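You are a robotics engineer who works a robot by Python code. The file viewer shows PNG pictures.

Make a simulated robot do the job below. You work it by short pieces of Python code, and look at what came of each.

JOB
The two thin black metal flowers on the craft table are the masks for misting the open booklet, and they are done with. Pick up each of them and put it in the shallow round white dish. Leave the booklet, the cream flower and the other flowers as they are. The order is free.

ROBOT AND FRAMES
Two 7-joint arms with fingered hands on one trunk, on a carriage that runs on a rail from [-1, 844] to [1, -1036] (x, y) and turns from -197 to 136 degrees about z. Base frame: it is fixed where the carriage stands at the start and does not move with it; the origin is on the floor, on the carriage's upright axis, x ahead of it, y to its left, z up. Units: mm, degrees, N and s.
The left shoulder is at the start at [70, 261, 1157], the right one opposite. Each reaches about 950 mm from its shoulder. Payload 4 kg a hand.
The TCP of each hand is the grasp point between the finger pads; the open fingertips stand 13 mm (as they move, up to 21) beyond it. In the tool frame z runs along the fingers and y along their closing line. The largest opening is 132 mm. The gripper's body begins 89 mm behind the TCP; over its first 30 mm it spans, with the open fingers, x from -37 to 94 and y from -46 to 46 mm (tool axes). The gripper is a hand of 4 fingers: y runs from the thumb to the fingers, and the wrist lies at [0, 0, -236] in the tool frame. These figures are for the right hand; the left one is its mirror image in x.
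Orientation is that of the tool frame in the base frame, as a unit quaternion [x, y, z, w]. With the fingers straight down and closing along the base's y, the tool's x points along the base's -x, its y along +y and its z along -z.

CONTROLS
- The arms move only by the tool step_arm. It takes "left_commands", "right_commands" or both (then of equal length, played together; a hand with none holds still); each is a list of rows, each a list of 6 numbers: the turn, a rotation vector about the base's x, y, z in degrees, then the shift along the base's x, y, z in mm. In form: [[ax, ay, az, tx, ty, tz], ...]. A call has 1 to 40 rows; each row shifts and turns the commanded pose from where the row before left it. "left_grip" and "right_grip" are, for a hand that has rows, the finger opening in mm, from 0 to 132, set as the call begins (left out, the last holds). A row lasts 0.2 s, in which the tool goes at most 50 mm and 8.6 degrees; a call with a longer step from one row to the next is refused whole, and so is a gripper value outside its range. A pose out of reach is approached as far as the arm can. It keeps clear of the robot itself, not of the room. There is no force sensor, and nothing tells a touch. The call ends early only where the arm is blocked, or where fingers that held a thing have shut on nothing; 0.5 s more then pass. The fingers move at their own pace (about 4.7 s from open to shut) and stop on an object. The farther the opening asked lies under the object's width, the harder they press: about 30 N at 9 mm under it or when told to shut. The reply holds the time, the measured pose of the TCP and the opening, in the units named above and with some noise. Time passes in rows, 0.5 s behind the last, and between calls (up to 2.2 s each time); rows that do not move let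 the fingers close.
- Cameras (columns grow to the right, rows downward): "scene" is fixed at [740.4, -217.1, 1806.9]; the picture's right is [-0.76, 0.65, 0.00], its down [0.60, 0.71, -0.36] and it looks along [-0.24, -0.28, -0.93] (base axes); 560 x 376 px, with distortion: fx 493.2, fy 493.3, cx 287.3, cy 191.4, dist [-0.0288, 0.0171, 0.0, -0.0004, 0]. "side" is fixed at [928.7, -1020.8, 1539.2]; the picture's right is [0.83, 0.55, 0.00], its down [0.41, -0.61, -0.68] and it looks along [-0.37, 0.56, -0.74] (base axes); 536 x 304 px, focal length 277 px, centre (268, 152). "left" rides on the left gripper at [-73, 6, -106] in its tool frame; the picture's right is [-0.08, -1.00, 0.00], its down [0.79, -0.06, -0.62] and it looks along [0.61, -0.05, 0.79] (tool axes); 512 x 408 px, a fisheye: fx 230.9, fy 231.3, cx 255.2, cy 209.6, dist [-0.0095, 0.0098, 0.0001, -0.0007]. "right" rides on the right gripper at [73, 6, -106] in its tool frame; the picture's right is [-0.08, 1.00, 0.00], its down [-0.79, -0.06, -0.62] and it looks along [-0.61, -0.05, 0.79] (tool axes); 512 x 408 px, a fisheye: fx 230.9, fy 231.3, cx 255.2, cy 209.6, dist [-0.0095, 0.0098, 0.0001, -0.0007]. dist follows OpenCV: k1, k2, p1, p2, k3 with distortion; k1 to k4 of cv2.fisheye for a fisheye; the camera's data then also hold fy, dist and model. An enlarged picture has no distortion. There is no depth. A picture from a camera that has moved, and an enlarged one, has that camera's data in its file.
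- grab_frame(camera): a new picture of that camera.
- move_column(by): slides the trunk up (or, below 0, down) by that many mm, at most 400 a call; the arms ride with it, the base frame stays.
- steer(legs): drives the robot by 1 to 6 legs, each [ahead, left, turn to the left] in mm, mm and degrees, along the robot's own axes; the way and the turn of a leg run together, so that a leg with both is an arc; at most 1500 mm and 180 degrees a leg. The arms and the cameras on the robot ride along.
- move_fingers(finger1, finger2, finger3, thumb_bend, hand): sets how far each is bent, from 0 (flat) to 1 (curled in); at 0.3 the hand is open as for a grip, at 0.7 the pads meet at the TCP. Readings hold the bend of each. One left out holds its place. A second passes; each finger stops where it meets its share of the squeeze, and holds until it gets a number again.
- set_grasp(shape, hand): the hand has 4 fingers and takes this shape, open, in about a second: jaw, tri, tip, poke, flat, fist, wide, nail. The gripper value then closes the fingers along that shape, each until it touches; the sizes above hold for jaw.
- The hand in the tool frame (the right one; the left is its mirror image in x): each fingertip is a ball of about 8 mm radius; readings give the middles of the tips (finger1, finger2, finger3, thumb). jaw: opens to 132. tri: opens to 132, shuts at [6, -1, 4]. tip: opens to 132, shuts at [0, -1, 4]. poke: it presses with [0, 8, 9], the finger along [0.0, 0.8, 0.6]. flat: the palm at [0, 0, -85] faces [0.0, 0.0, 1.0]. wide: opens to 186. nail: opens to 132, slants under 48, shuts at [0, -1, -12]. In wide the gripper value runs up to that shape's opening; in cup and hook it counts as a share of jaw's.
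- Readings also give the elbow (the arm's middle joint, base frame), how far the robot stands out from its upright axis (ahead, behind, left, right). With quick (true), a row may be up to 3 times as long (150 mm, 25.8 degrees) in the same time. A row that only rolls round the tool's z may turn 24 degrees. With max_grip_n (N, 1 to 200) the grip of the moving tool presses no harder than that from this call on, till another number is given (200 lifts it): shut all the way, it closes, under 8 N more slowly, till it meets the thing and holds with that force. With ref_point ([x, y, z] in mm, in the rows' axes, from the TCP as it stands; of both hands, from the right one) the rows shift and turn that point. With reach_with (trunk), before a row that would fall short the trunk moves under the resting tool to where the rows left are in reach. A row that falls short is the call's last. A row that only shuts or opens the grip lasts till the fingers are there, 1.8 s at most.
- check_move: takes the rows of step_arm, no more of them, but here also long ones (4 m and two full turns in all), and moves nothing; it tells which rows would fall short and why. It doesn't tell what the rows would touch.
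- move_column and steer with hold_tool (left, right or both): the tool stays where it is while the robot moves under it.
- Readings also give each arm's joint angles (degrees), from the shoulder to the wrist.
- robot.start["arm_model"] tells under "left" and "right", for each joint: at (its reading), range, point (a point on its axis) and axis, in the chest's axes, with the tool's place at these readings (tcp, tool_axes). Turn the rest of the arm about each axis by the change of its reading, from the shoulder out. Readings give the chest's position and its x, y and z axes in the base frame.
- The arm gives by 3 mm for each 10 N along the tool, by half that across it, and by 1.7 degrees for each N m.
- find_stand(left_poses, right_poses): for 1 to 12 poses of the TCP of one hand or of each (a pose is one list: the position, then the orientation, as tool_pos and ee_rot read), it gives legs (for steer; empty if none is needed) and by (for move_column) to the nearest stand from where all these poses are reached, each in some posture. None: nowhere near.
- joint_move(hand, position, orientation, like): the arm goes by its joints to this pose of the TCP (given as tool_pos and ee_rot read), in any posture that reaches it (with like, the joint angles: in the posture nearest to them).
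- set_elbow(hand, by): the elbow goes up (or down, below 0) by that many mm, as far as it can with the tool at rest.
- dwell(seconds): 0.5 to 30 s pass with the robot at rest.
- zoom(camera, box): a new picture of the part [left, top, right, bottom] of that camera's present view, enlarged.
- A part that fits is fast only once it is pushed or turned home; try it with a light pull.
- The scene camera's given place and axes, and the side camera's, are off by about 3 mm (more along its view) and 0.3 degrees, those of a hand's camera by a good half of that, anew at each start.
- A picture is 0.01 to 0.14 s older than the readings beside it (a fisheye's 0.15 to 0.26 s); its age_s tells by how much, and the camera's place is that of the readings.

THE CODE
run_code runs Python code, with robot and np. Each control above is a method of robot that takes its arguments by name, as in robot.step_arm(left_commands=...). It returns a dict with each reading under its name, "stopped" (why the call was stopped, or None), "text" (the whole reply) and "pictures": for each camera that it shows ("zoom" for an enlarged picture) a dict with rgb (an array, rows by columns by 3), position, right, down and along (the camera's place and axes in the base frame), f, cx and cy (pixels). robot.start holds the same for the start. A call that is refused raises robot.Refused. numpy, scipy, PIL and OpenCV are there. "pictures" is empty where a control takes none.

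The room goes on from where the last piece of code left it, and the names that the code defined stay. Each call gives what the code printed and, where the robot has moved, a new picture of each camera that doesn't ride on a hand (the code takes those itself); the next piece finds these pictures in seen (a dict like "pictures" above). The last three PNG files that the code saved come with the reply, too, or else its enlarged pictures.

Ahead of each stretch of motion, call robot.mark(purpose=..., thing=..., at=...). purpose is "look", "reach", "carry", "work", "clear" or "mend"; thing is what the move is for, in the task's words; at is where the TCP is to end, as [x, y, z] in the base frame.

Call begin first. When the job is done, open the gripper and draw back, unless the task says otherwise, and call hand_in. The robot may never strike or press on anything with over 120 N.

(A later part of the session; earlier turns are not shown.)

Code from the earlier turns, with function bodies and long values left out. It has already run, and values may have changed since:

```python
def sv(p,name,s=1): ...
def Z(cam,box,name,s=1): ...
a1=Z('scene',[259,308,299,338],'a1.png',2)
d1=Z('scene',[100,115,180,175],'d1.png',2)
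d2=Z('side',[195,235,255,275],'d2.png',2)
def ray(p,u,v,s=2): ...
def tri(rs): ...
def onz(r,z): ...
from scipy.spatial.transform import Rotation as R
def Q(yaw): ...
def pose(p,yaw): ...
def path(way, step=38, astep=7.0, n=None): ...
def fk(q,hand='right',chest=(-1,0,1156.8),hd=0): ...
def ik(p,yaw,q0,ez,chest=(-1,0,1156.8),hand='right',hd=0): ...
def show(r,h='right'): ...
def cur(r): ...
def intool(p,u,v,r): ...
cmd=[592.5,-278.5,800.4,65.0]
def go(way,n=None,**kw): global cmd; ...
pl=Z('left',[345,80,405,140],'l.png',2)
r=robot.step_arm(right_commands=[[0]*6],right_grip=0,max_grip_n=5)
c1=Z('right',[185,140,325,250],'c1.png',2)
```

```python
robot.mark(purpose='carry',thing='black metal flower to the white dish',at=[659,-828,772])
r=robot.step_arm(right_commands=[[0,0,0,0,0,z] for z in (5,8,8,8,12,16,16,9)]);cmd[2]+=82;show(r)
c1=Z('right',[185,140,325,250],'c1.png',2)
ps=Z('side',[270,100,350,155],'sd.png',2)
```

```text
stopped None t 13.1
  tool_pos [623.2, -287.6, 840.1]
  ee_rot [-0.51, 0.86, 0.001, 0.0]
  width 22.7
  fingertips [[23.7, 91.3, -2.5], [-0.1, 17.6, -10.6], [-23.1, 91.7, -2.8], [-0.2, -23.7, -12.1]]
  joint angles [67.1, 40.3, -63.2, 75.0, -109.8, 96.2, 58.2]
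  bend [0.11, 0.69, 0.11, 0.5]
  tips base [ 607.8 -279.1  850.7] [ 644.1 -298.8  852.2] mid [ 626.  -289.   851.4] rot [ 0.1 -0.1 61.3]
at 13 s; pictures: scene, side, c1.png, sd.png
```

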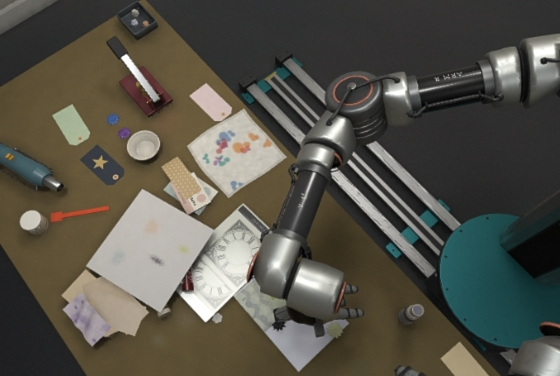

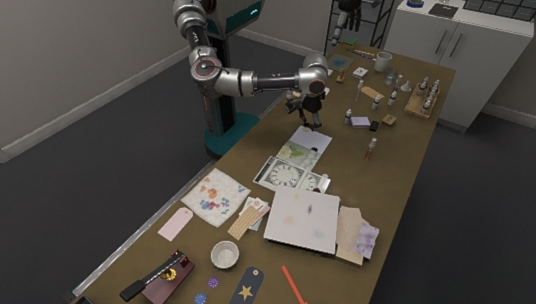

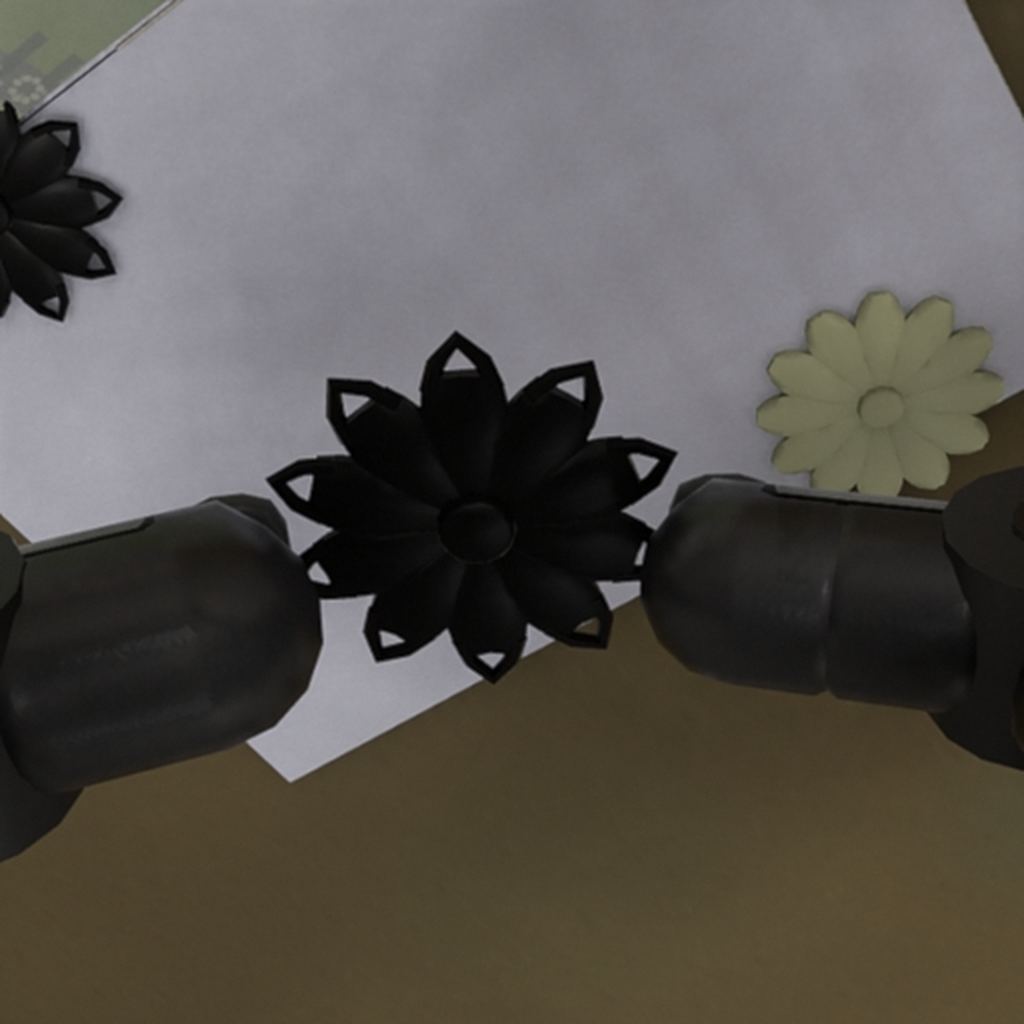

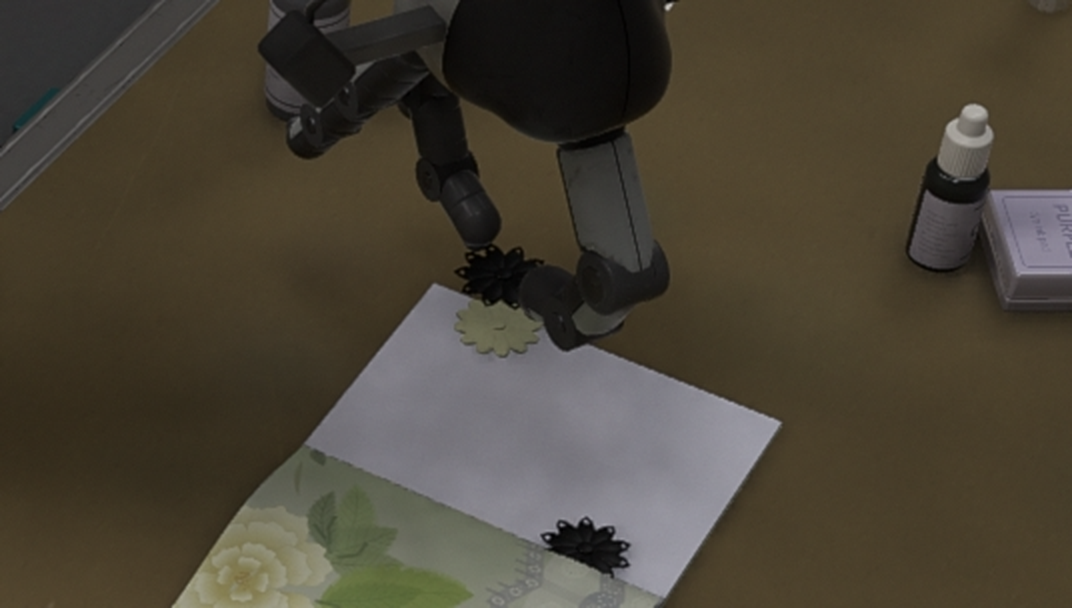

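```python
r=robot.steer(legs=[[0,-290,0]],hold_tool='left');show(r);print(r['robot x, y, heading'],r['left_tool_pos'],r['left_elbow'],r['chest position'])
cmd=cur(r)
rows=path([cmd,[652,-780,836,64],[657,-827,812,65]])
ck=robot.check_move(right_commands=rows+[[0,0,0,0,0,-40],[0,0,0,0,0,60],[0,0,14,25,510,0],[0,0,0,0,0,-75]])['text'];print(ck)
if not r['stopped'] and 'fall short' not in ck and r['right_width']>18:
    r=go([[652,-780,836,64],[657,-827,812,65]],n=11)
pr=robot.grab_frame(camera='right')['pictures']['right'];sv(pr,'r.png',2)
```

```text
stopped None t 19.6
  tool_pos [623.3, -570.0, 840.1]
  ee_rot [-0.51, 0.86, 0.001, 0.0]
  width 22.7
  fingertips [[23.7, 91.3, -2.5], [-0.1, 17.6, -10.6], [-23.1, 91.7, -2.8], [-0.2, -23.7, -12.1]]
  joint angles [66.9, 40.2, -63.2, 74.8, -109.8, 96.0, 58.1]
  bend [0.11, 0.69, 0.11, 0.5]
  tips base [ 607.9 -561.5  850.7] [ 644.2 -581.2  852.2] mid [ 626.1 -571.4  851.4] rot [ 0.1 -0.1 61.3]
[3.8, -281.4, -0.1] [613.6, -39.3, 1092.9] [386.9, 176.4, 1183.3] [-0.3, -281.6, 1157.5]
every row is in reach
right fingertips at the last pose, as now bent (base frame): [[587.0, -321.0, 761.0], [664.0, -313.0, 768.0], [596.0, -276.0, 761.0], [705.0, -321.0, 769.0]]
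cmd [657, -827, 812, 65] rows 11
stopped None t 22.2
  tool_pos [658.5, -826.3, 810.9]
  ee_rot [-0.536, 0.845, 0.0, -0.002]
  width 22.7
  fingertips [[23.7, 91.3, -2.5], [-0.1, 17.6, -10.6], [-23.1, 91.7, -2.8], [-0.2, -23.7, -12.1]]
  joint angles [68.7, 47.7, -61.3, 40.4, -108.8, 87.4, 14.8]
  bend [0.11, 0.69, 0.11, 0.5]
  tips base [ 642.7 -818.7  821.5] [ 680.1 -836.2  822.9] mid [ 661.4 -827.4  822.2] rot [ 0.1  0.2 64.8]
at 22 s; pictures: scene, side, r.png
```

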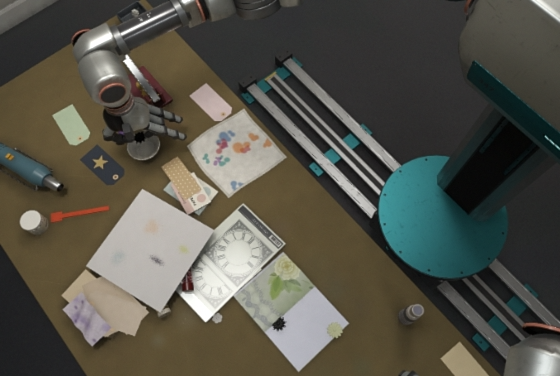

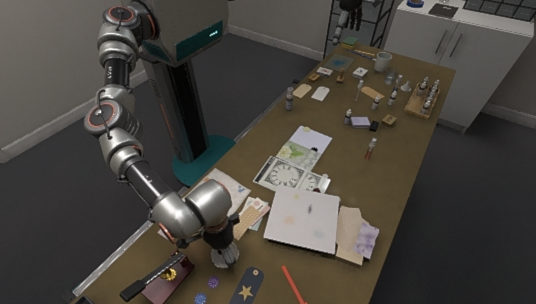

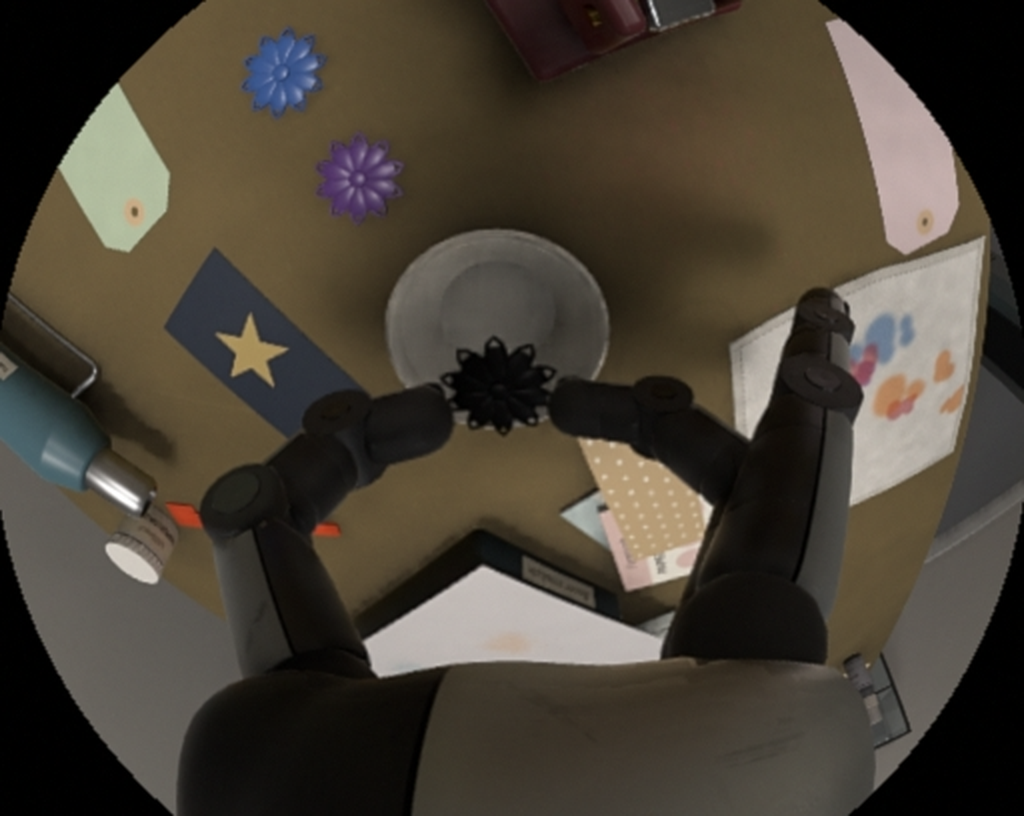

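```python
g1=Z('right',[140,70,360,260],'g1.png',2)
g2=Z('side',[195,225,260,275],'g2.png',2)
g3=Z('scene',[100,105,190,175],'g3.png',2)
```

```text
at 22 s; pictures: g1.png, g2.png, g3.png
```

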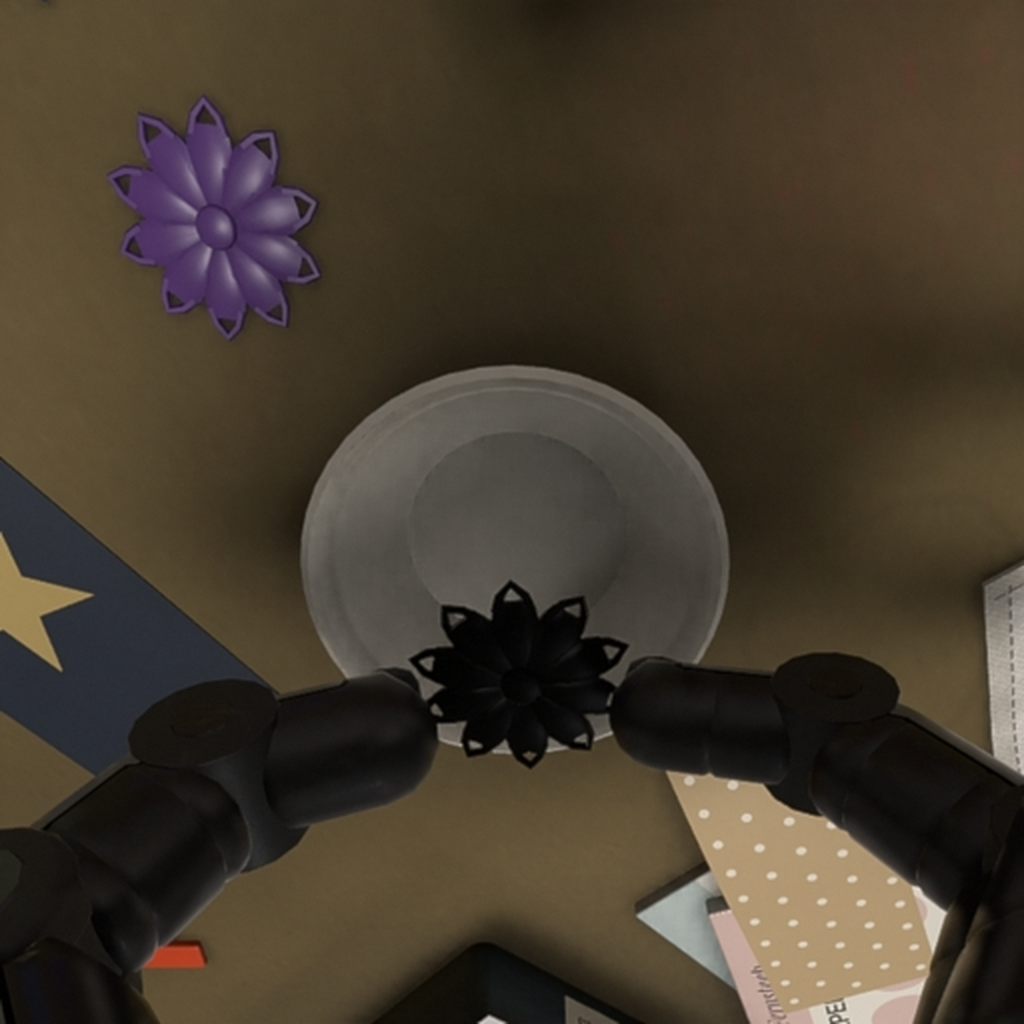

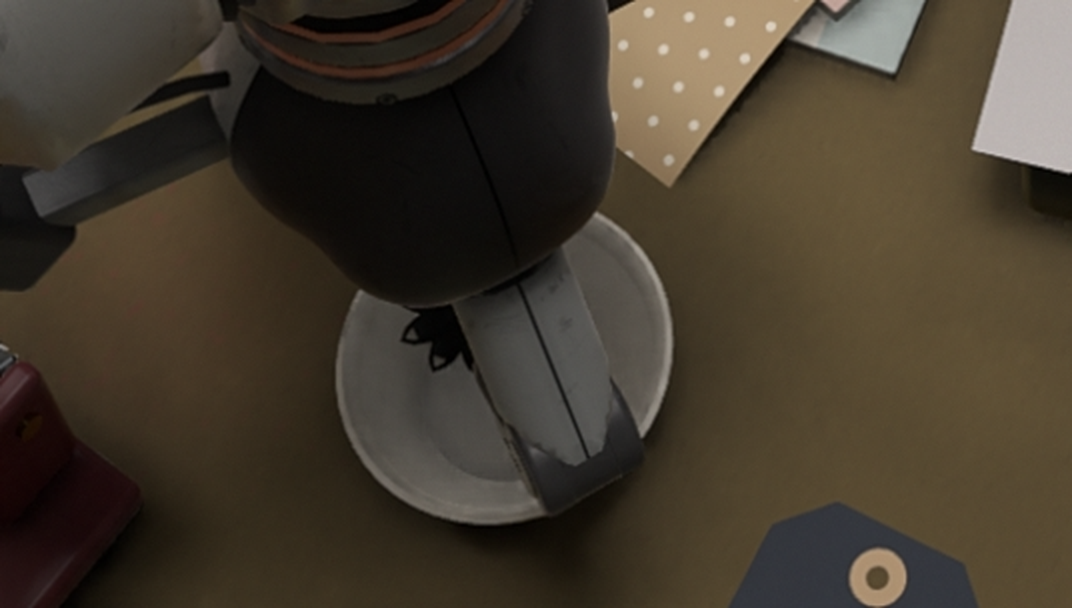

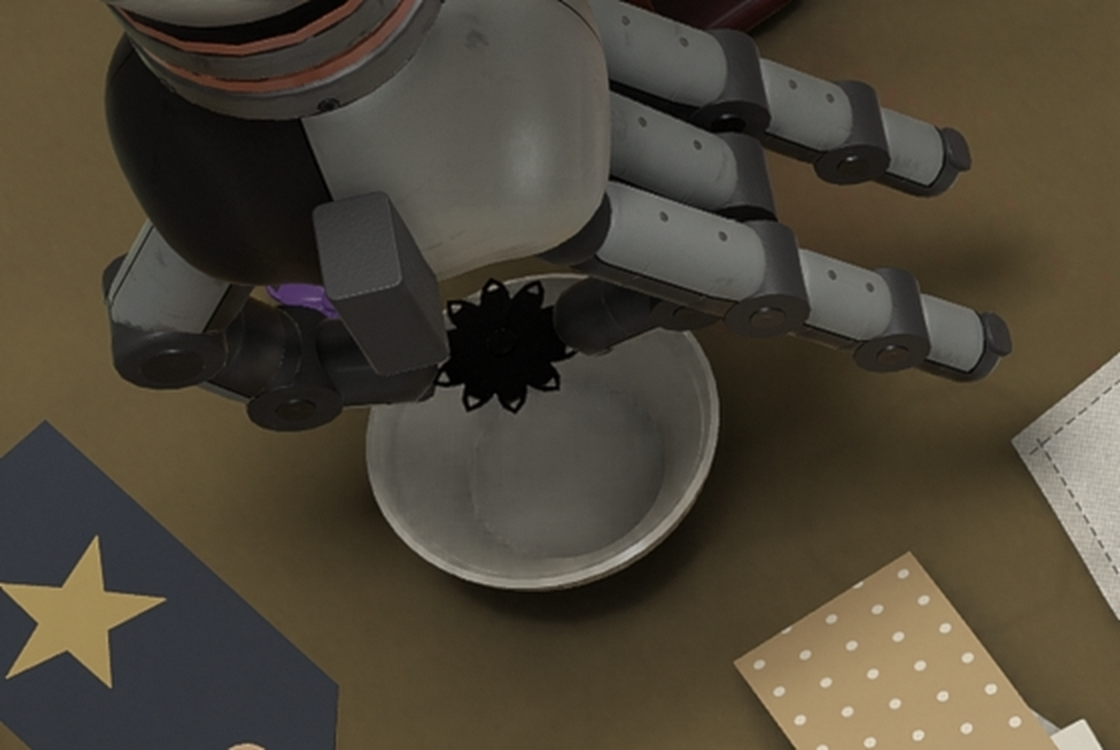

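```python
def circ(P):
    A=np.c_[2*P[:,0],2*P[:,1],np.ones(len(P))];s=np.linalg.lstsq(A,(P[:,:2]**2).sum(1),rcond=None)[0];return s[:2],np.sqrt(s[2]+s[0]**2+s[1]**2).round(1)
rim=[(515,365),(301,560),(729,560),(345,677),(697,661),(490,753),(370,413),(660,414)]
for zz in (776,778,780,782,784):
    print(zz,circ(np.array([onz(ray(g1,*t),zz) for t in rim])),circ(np.array([onz(ray(d1,*t),zz) for t in [(397,390),(808,355),(620,194),(590,563)]])),circ(np.array([onz(ray(d2,*t),zz) for t in [(324,320),(745,275),(555,89),(515,503)]])))
print('bottom',tri([ray(g1,518,526),ray(d1,631,424),ray(d2,547,335)]))
print('purple',tri([ray(g1,215,227),ray(d1,361,223)]))
print('flower',tri([ray(g1,520,686),ray(g3,502,342)]),intool(g1,520,686,r))
def intool2(p,u,v,r,x):
    o,d=ray(p,u,v);Ri=R.from_quat(r['right_ee_rot']).inv();o=Ri.apply(o-r['right_tool_pos']);d=Ri.apply(d);return o+d*(x-o[0])/d[0]
print('thumb joint',intool2(g1,203,720,r,11),intool2(g1,130,745,r,11),intool2(g1,277,700,r,11),'finger joint',intool2(g1,836,686,r,10),intool2(g1,775,682,r,10),intool2(g1,899,692,r,10))
```

```text
776 (array([ 664. , -825.8]), np.float64(39.5)) (array([ 659.1, -830.3]), np.float64(38.4)) (array([ 655.3, -826.2]), np.float64(38.5))
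778 (array([ 663.4, -826.7]), np.float64(39.0)) (array([ 659.3, -829.1]), np.float64(38.3)) (array([ 656. , -826.7]), np.float64(38.4))
780 (array([ 662.8, -827.6]), np.float64(38.4)) (array([ 659.4, -827.9]), np.float64(38.2)) (array([ 656.7, -827.2]), np.float64(38.3))
782 (array([ 662.2, -828.5]), np.float64(37.9)) (array([ 659.6, -826.7]), np.float64(38.1)) (array([ 657.4, -827.7]), np.float64(38.2))
784 (array([ 661.6, -829.4]), np.float64(37.3)) (array([ 659.8, -825.5]), np.float64(38.1)) (array([ 658.1, -828.2]), np.float64(38.1))
bottom (array([ 659.3, -828.8,  760.8]), [2.3, 1.1, 2.1])
purple (array([ 675.6, -897.3,  761.2]), [1.4, 1.4])
flower (array([ 658.3, -829.6,  816.3]), [1.2, 1.2]) [ 0.  -2.8 -1.2]
thumb joint [ 11.  -41.9 -20.3] [ 11.  -49.7 -24.6] [ 11.  -33.1 -16.9] finger joint [ 10.   37.7 -20.2] [ 10.   30.6 -18.5] [ 10.   44.7 -22.2]
at 22 s; pictures: none, as the robot has not moved
```

```python
off=np.array(cur(r))-np.array(cmd);print(off)
r=go([[660.3-off[0],-826.8-off[1],775.5-off[2],65]],n=5)
g1=Z('right',[150,110,360,290],'g0.png',1.5)
robot.mark(purpose='clear',thing='black metal flower in the white dish',at=[660,-827,776])
r=robot.step_arm(right_commands=[[0]*6],right_grip=32);show(r)
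g1=Z('right',[150,110,360,290],'g1.png',2)
g3=Z('scene',[100,105,190,175],'g3.png',2)
```

```text
[ 1.5  0.7 -1.1 -0.2]
cmd [np.float64(658.8), np.float64(-827.5), np.float64(776.6), 65] rows 5
stopped None t 23.6
  tool_pos [658.5, -826.6, 778.3]
  ee_rot [-0.535, 0.845, -0.002, 0.0]
  width 22.8
  fingertips [[23.7, 91.3, -2.5], [-0.1, 17.6, -10.6], [-23.1, 91.7, -2.8], [-0.4, -23.2, -12.2]]
  joint angles [66.5, 45.8, -61.4, 36.6, -108.8, 83.6, 13.1]
  bend [0.11, 0.69, 0.11, 0.5]
  tips base [ 642.6 -818.9  788.8] [ 679.6 -836.1  790.6] mid [ 661.1 -827.5  789.7] rot [-0.2  0.1 64.7]
stopped None t 24.9
  tool_pos [658.5, -826.6, 778.7]
  ee_rot [-0.539, 0.842, -0.001, 0.0]
  width 31.6
  fingertips [[23.7, 91.3, -2.5], [-0.1, 23.2, -11.2], [-23.1, 91.7, -2.8], [-0.6, -27.5, -12.7]]
  joint angles [66.6, 45.8, -61.3, 36.3, -108.6, 83.7, 12.4]
  bend [0.11, 0.66, 0.11, 0.44]
  tips base [ 637.5 -816.8  789.9] [ 683.7 -837.5  791.4] mid [ 660.6 -827.2  790.7] rot [-0.1  0.1 65.3]
at 25 s; pictures: scene, side, g0.png, g1.png, g3.png
```

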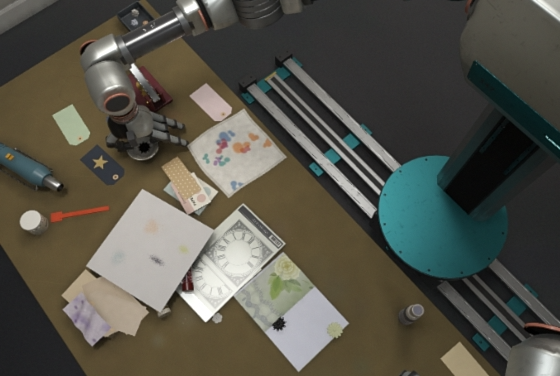

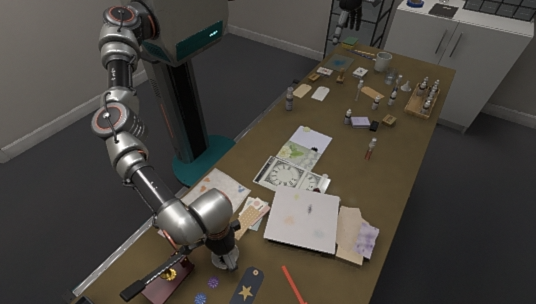

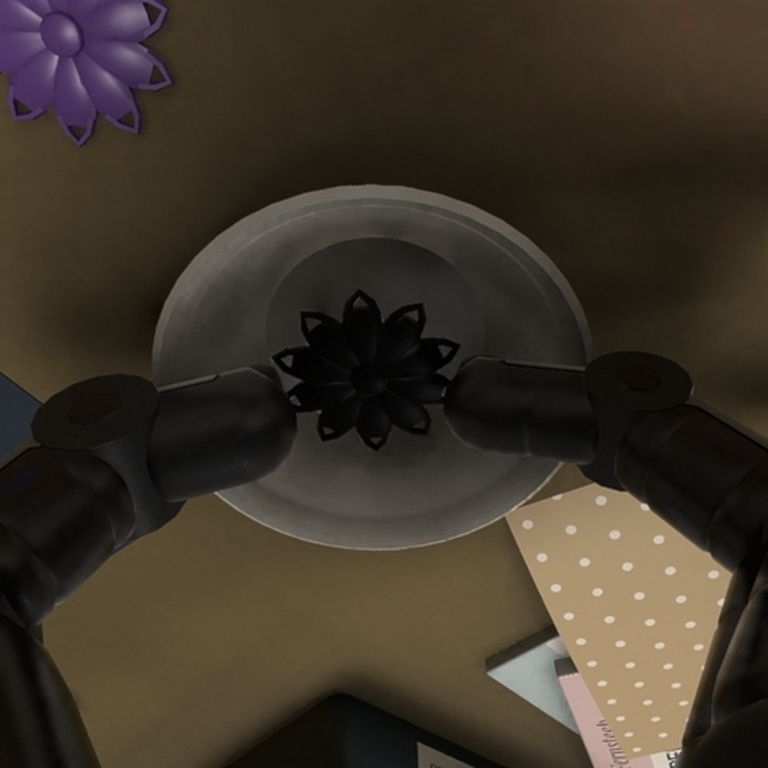

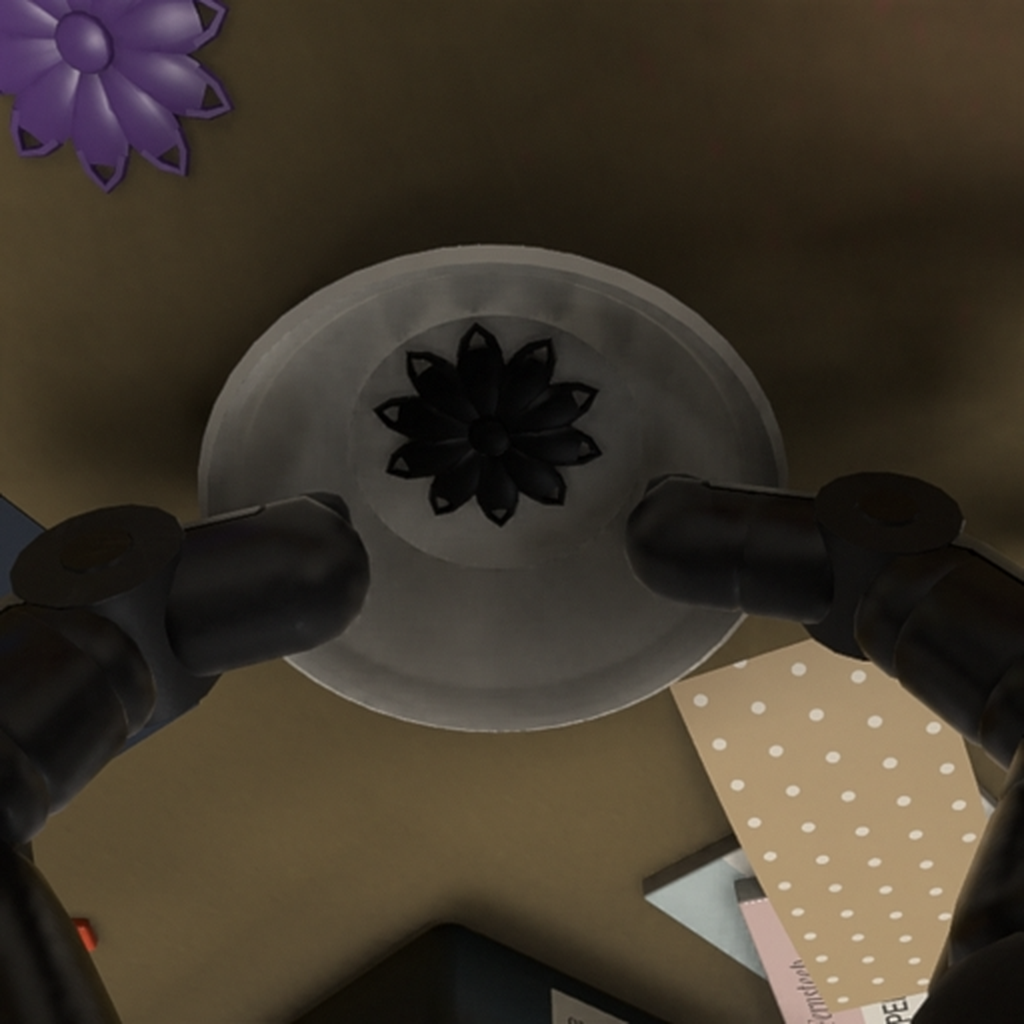

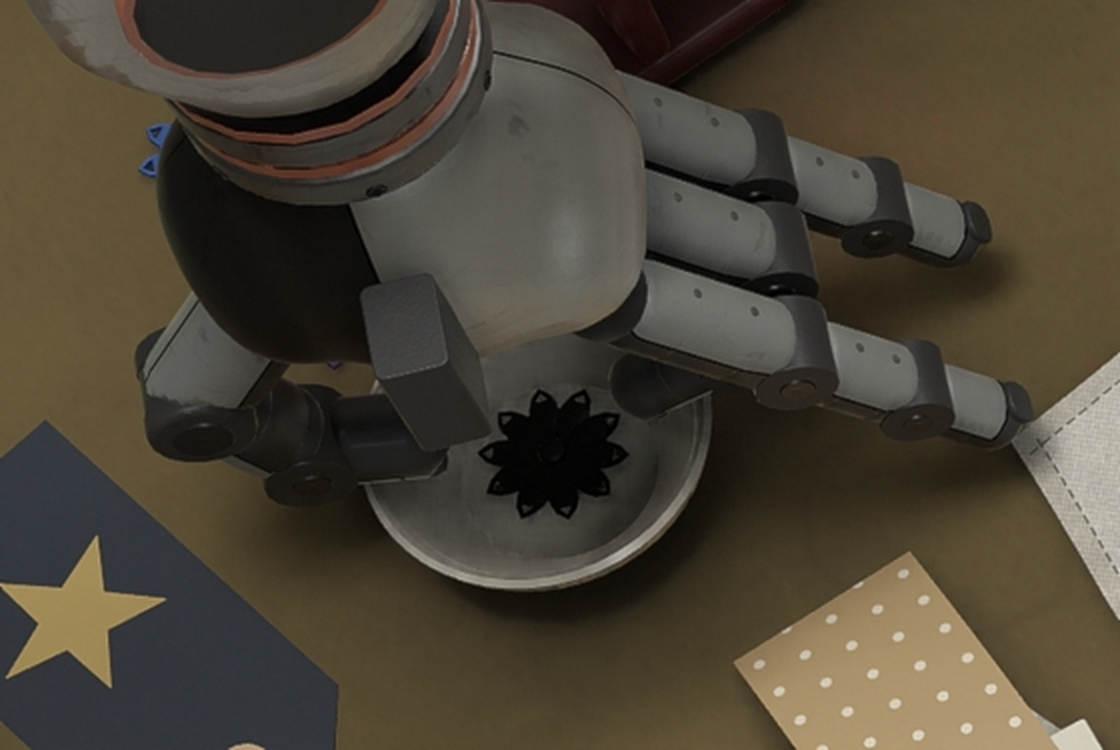

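```python
a1b=Z('scene',[259,308,299,338],'a1.png',1)
print('A picture change',np.abs(a1b['rgb'].astype(float)-a1['rgb']).mean(), np.argwhere(a1b['rgb'].max(2)<45).mean(0),np.argwhere(a1['rgb'].max(2)<45).mean(0))
robot.mark(purpose='reach',thing='black metal flower at the fold of the booklet',at=[681,-316,759])
way=[[659,-824,812,65],[662,-765,838,67],[674,-480,836,76],[681,-335,800,80],[681,-316,782,80]]
print(robot.check_move(right_commands=path([cmd]+way,n=18))['text'])
r=go(way,n=18,right_grip=42)
c1=Z('right',[170,120,330,260],'c1.png',2)
pl=Z('left',[345,50,435,140],'l.png',2)
ps=Z('side',[280,120,345,165],'sd.png',2)
```

```text
A picture change 4.210715873015873 [204.  281.4] [203.8 281.4]
every row is in reach
right fingertips at the last pose, as now bent (base frame): [[586.0, -322.0, 786.0], [657.0, -311.0, 794.0], [594.0, -276.0, 786.0], [710.0, -320.0, 795.0]]
cmd [681, -316, 782, 80] rows 18
stopped None t 29.6
  tool_pos [680.6, -314.0, 781.3]
  ee_rot [-0.642, 0.767, 0.001, -0.003]
  width 41.3
  fingertips [[22.6, 103.3, -12.4], [0.2, 28.7, -11.5], [-23.2, 98.5, -8.0], [0.1, -30.8, -12.1]]
  joint angles [71.7, 1.9, -70.4, 37.9, -115.9, 86.9, 43.6]
  bend [0.01, 0.61, 0.05, 0.43]
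  tips base [ 652.4 -309.1  793. ] [ 711.  -319.5  793.2] mid [ 681.7 -314.3  793.1] rot [ 0.3  0.2 79.9]
at 30 s; pictures: scene, side, c1.png, l.png, sd.png
```

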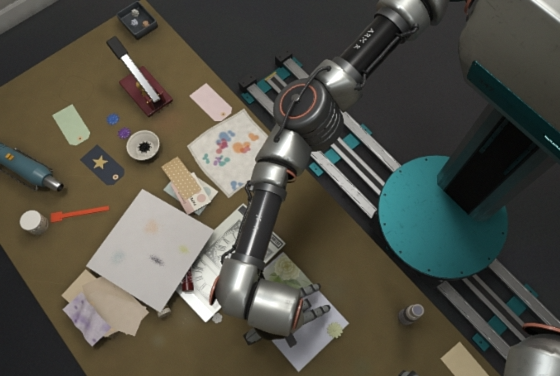

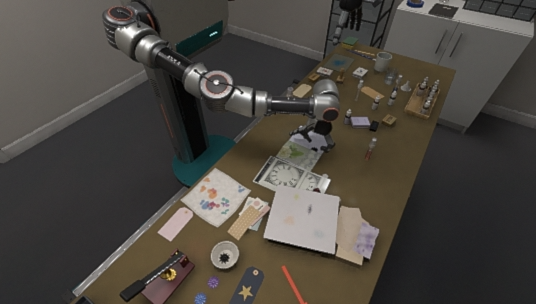

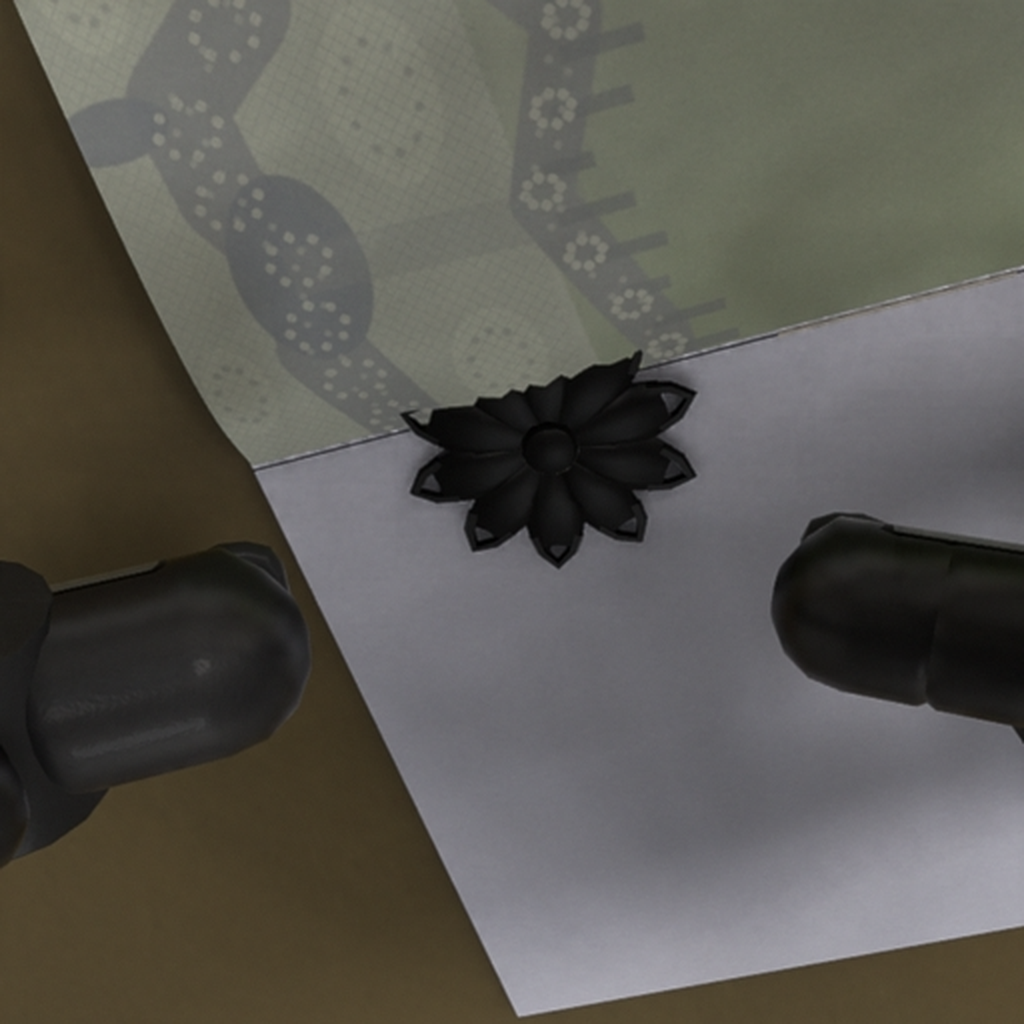

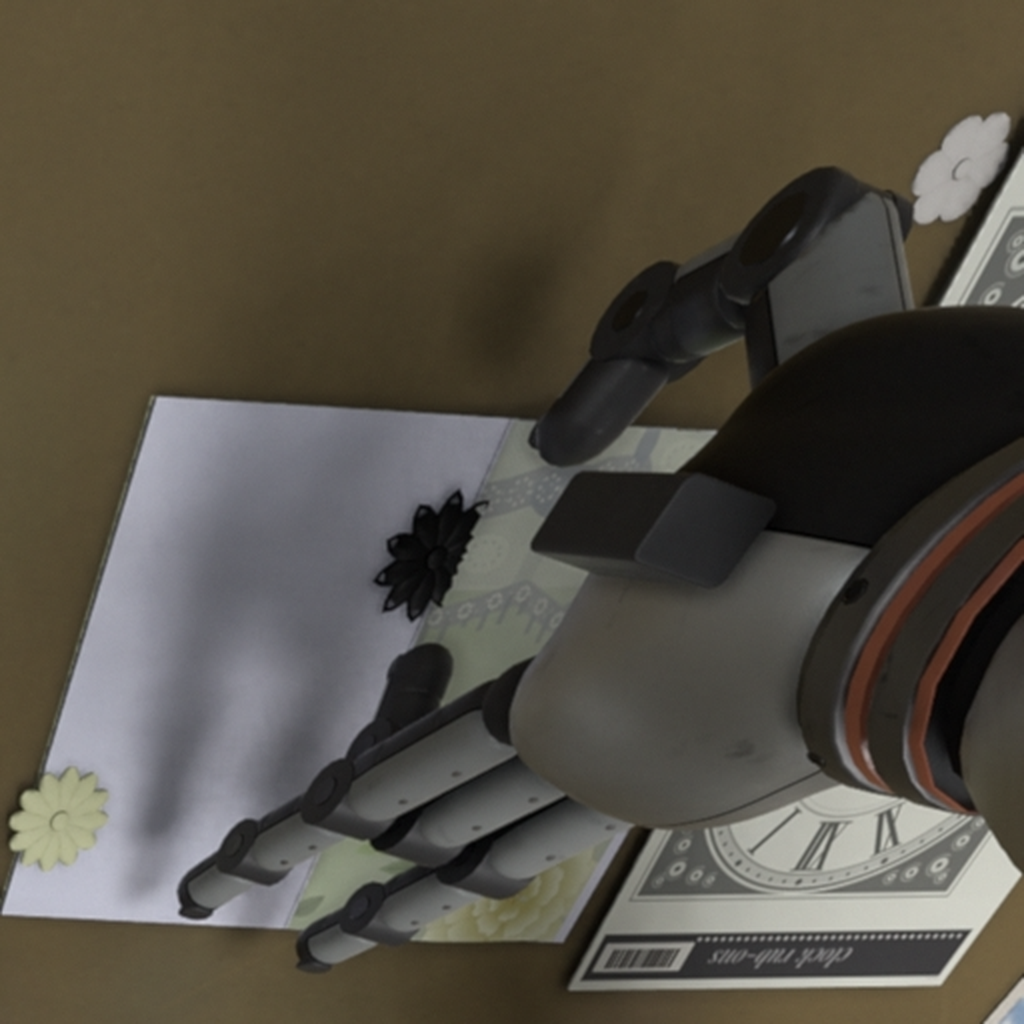

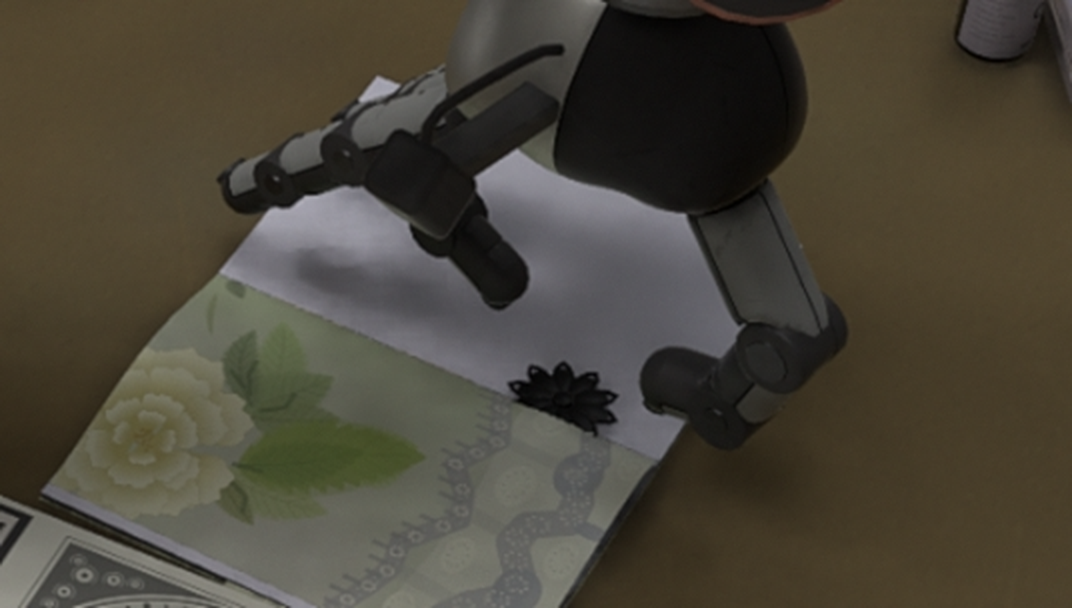

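```python
A,res=tri([ray(c1,550,450),ray(pl,436,557)]);print(A,res,onz(ray(c1,550,450),762.5),'edge',onz(ray(c1,254,470),760.5))
A=onz(ray(c1,550,450),762.5)
off=np.array(cur(r))-np.array(cmd);print(off)
assert np.linalg.norm(A[:2]-[682,-316.4])<3
tx,ty=A[0]-1.5-0.5*off[0],A[1]+0.3-0.7*off[1]
r=go([[tx,ty,765,80],[tx,ty,758.3,80]],n=6)
c1=Z('right',[185,140,325,250],'c1.png',2)
pl=Z('left',[345,50,435,140],'l.png',2)
ps=Z('side',[280,120,345,165],'sd.png',2)
```

```text
[ 681.2 -316.3  763.4] [1.0, 1.0] [ 680.3 -315.7  762.5] edge [ 712.8 -320.4  760.5]
[-0.4  2.  -0.7 -0.1]
cmd [np.float64(678.9716271264749), np.float64(-316.807024210162), 758.3, 80] rows 6
stopped None t 31.3
  tool_pos [678.6, -315.9, 761.0]
  ee_rot [-0.642, 0.767, 0.002, -0.003]
  width 41.5
  fingertips [[22.6, 103.3, -12.4], [0.2, 28.7, -11.5], [-23.1, 99.1, -8.8], [-0.3, -29.4, -12.5]]
  joint angles [70.2, 1.5, -70.8, 36.3, -116.2, 84.8, 42.8]
  bend [0.01, 0.61, 0.04, 0.43]
  tips base [ 650.4 -311.   772.7] [ 707.7 -320.8  773.3] mid [ 679.  -315.9  773. ] rot [ 0.4  0.1 79.9]
at 31 s; pictures: scene, side, c1.png, l.png, sd.png
```

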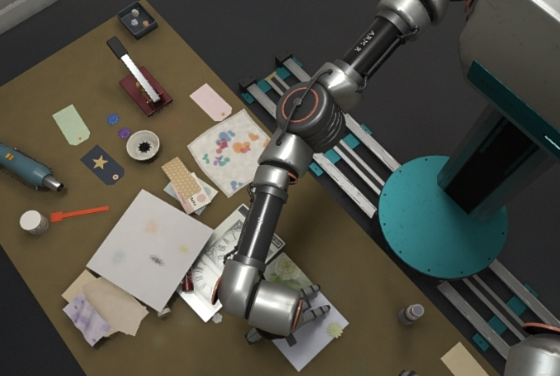

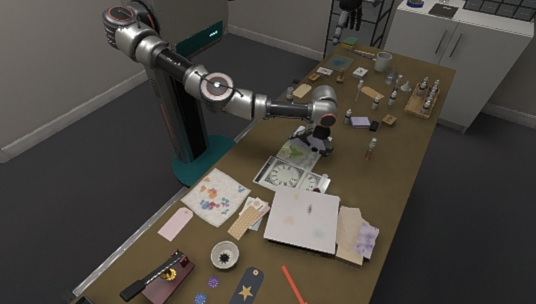

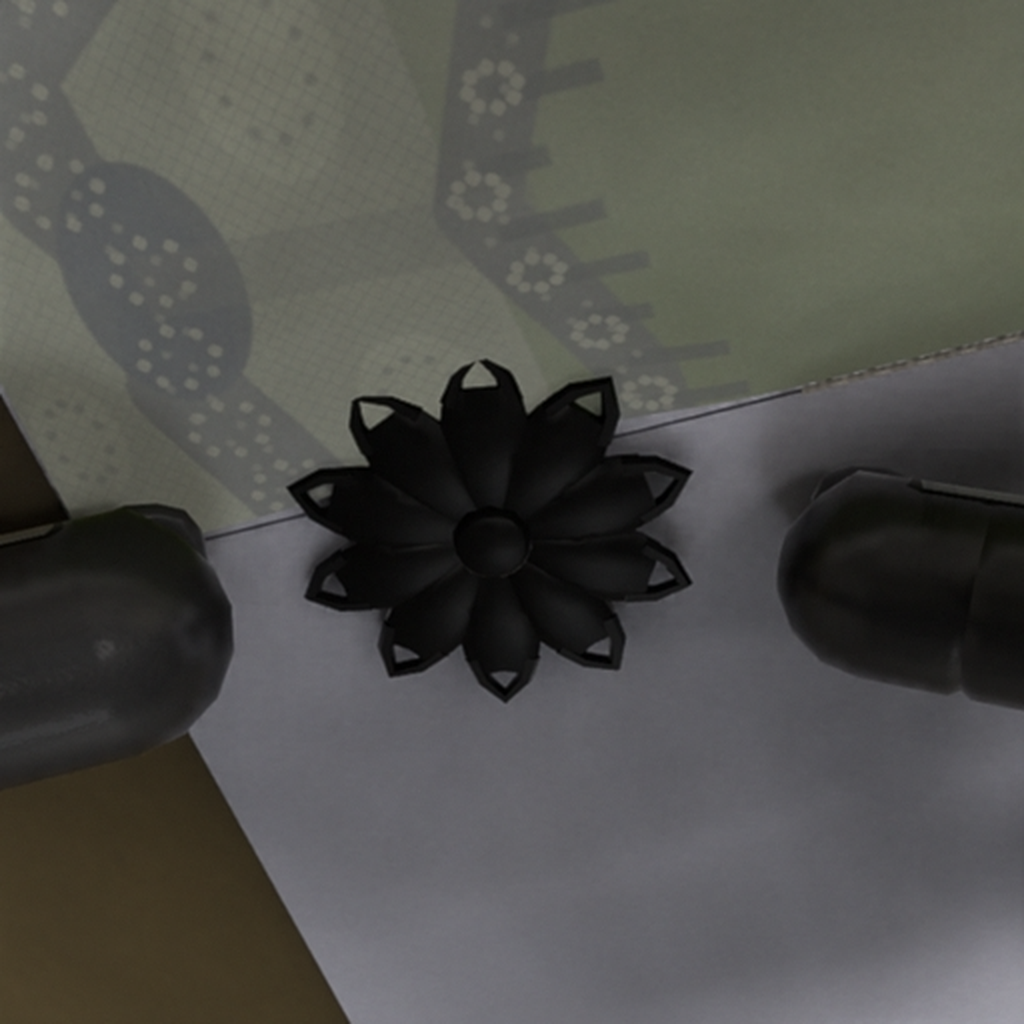

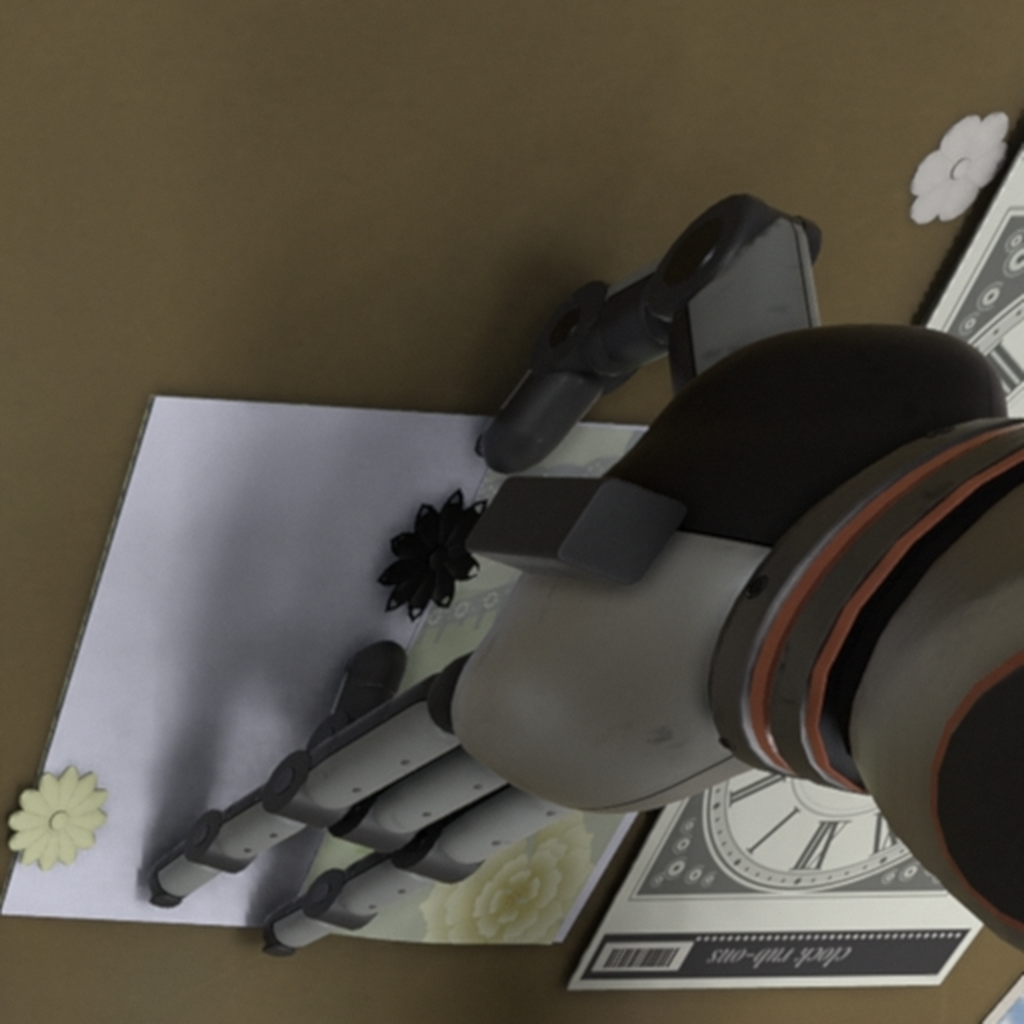

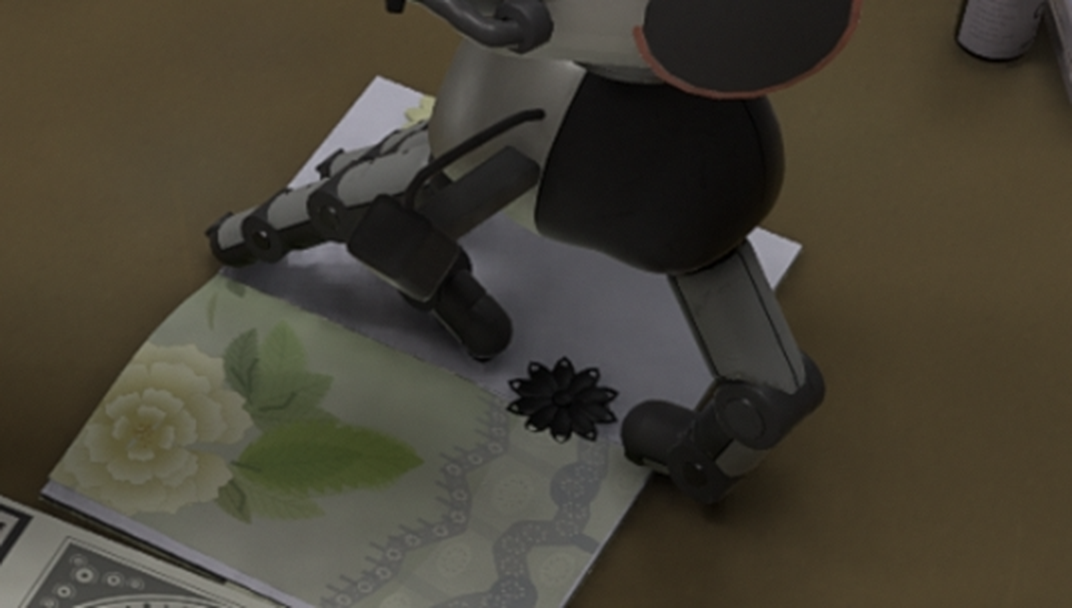

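```python
pl2=Z('left',[372,78,408,114],'l.png',2)
ps2=Z('side',[296,138,330,160],'sd.png',2)
pr=Z('right',[120,20,440,300],'r.png',2)
```

```text
at 31 s; pictures: l.png, sd.png, r.png
```

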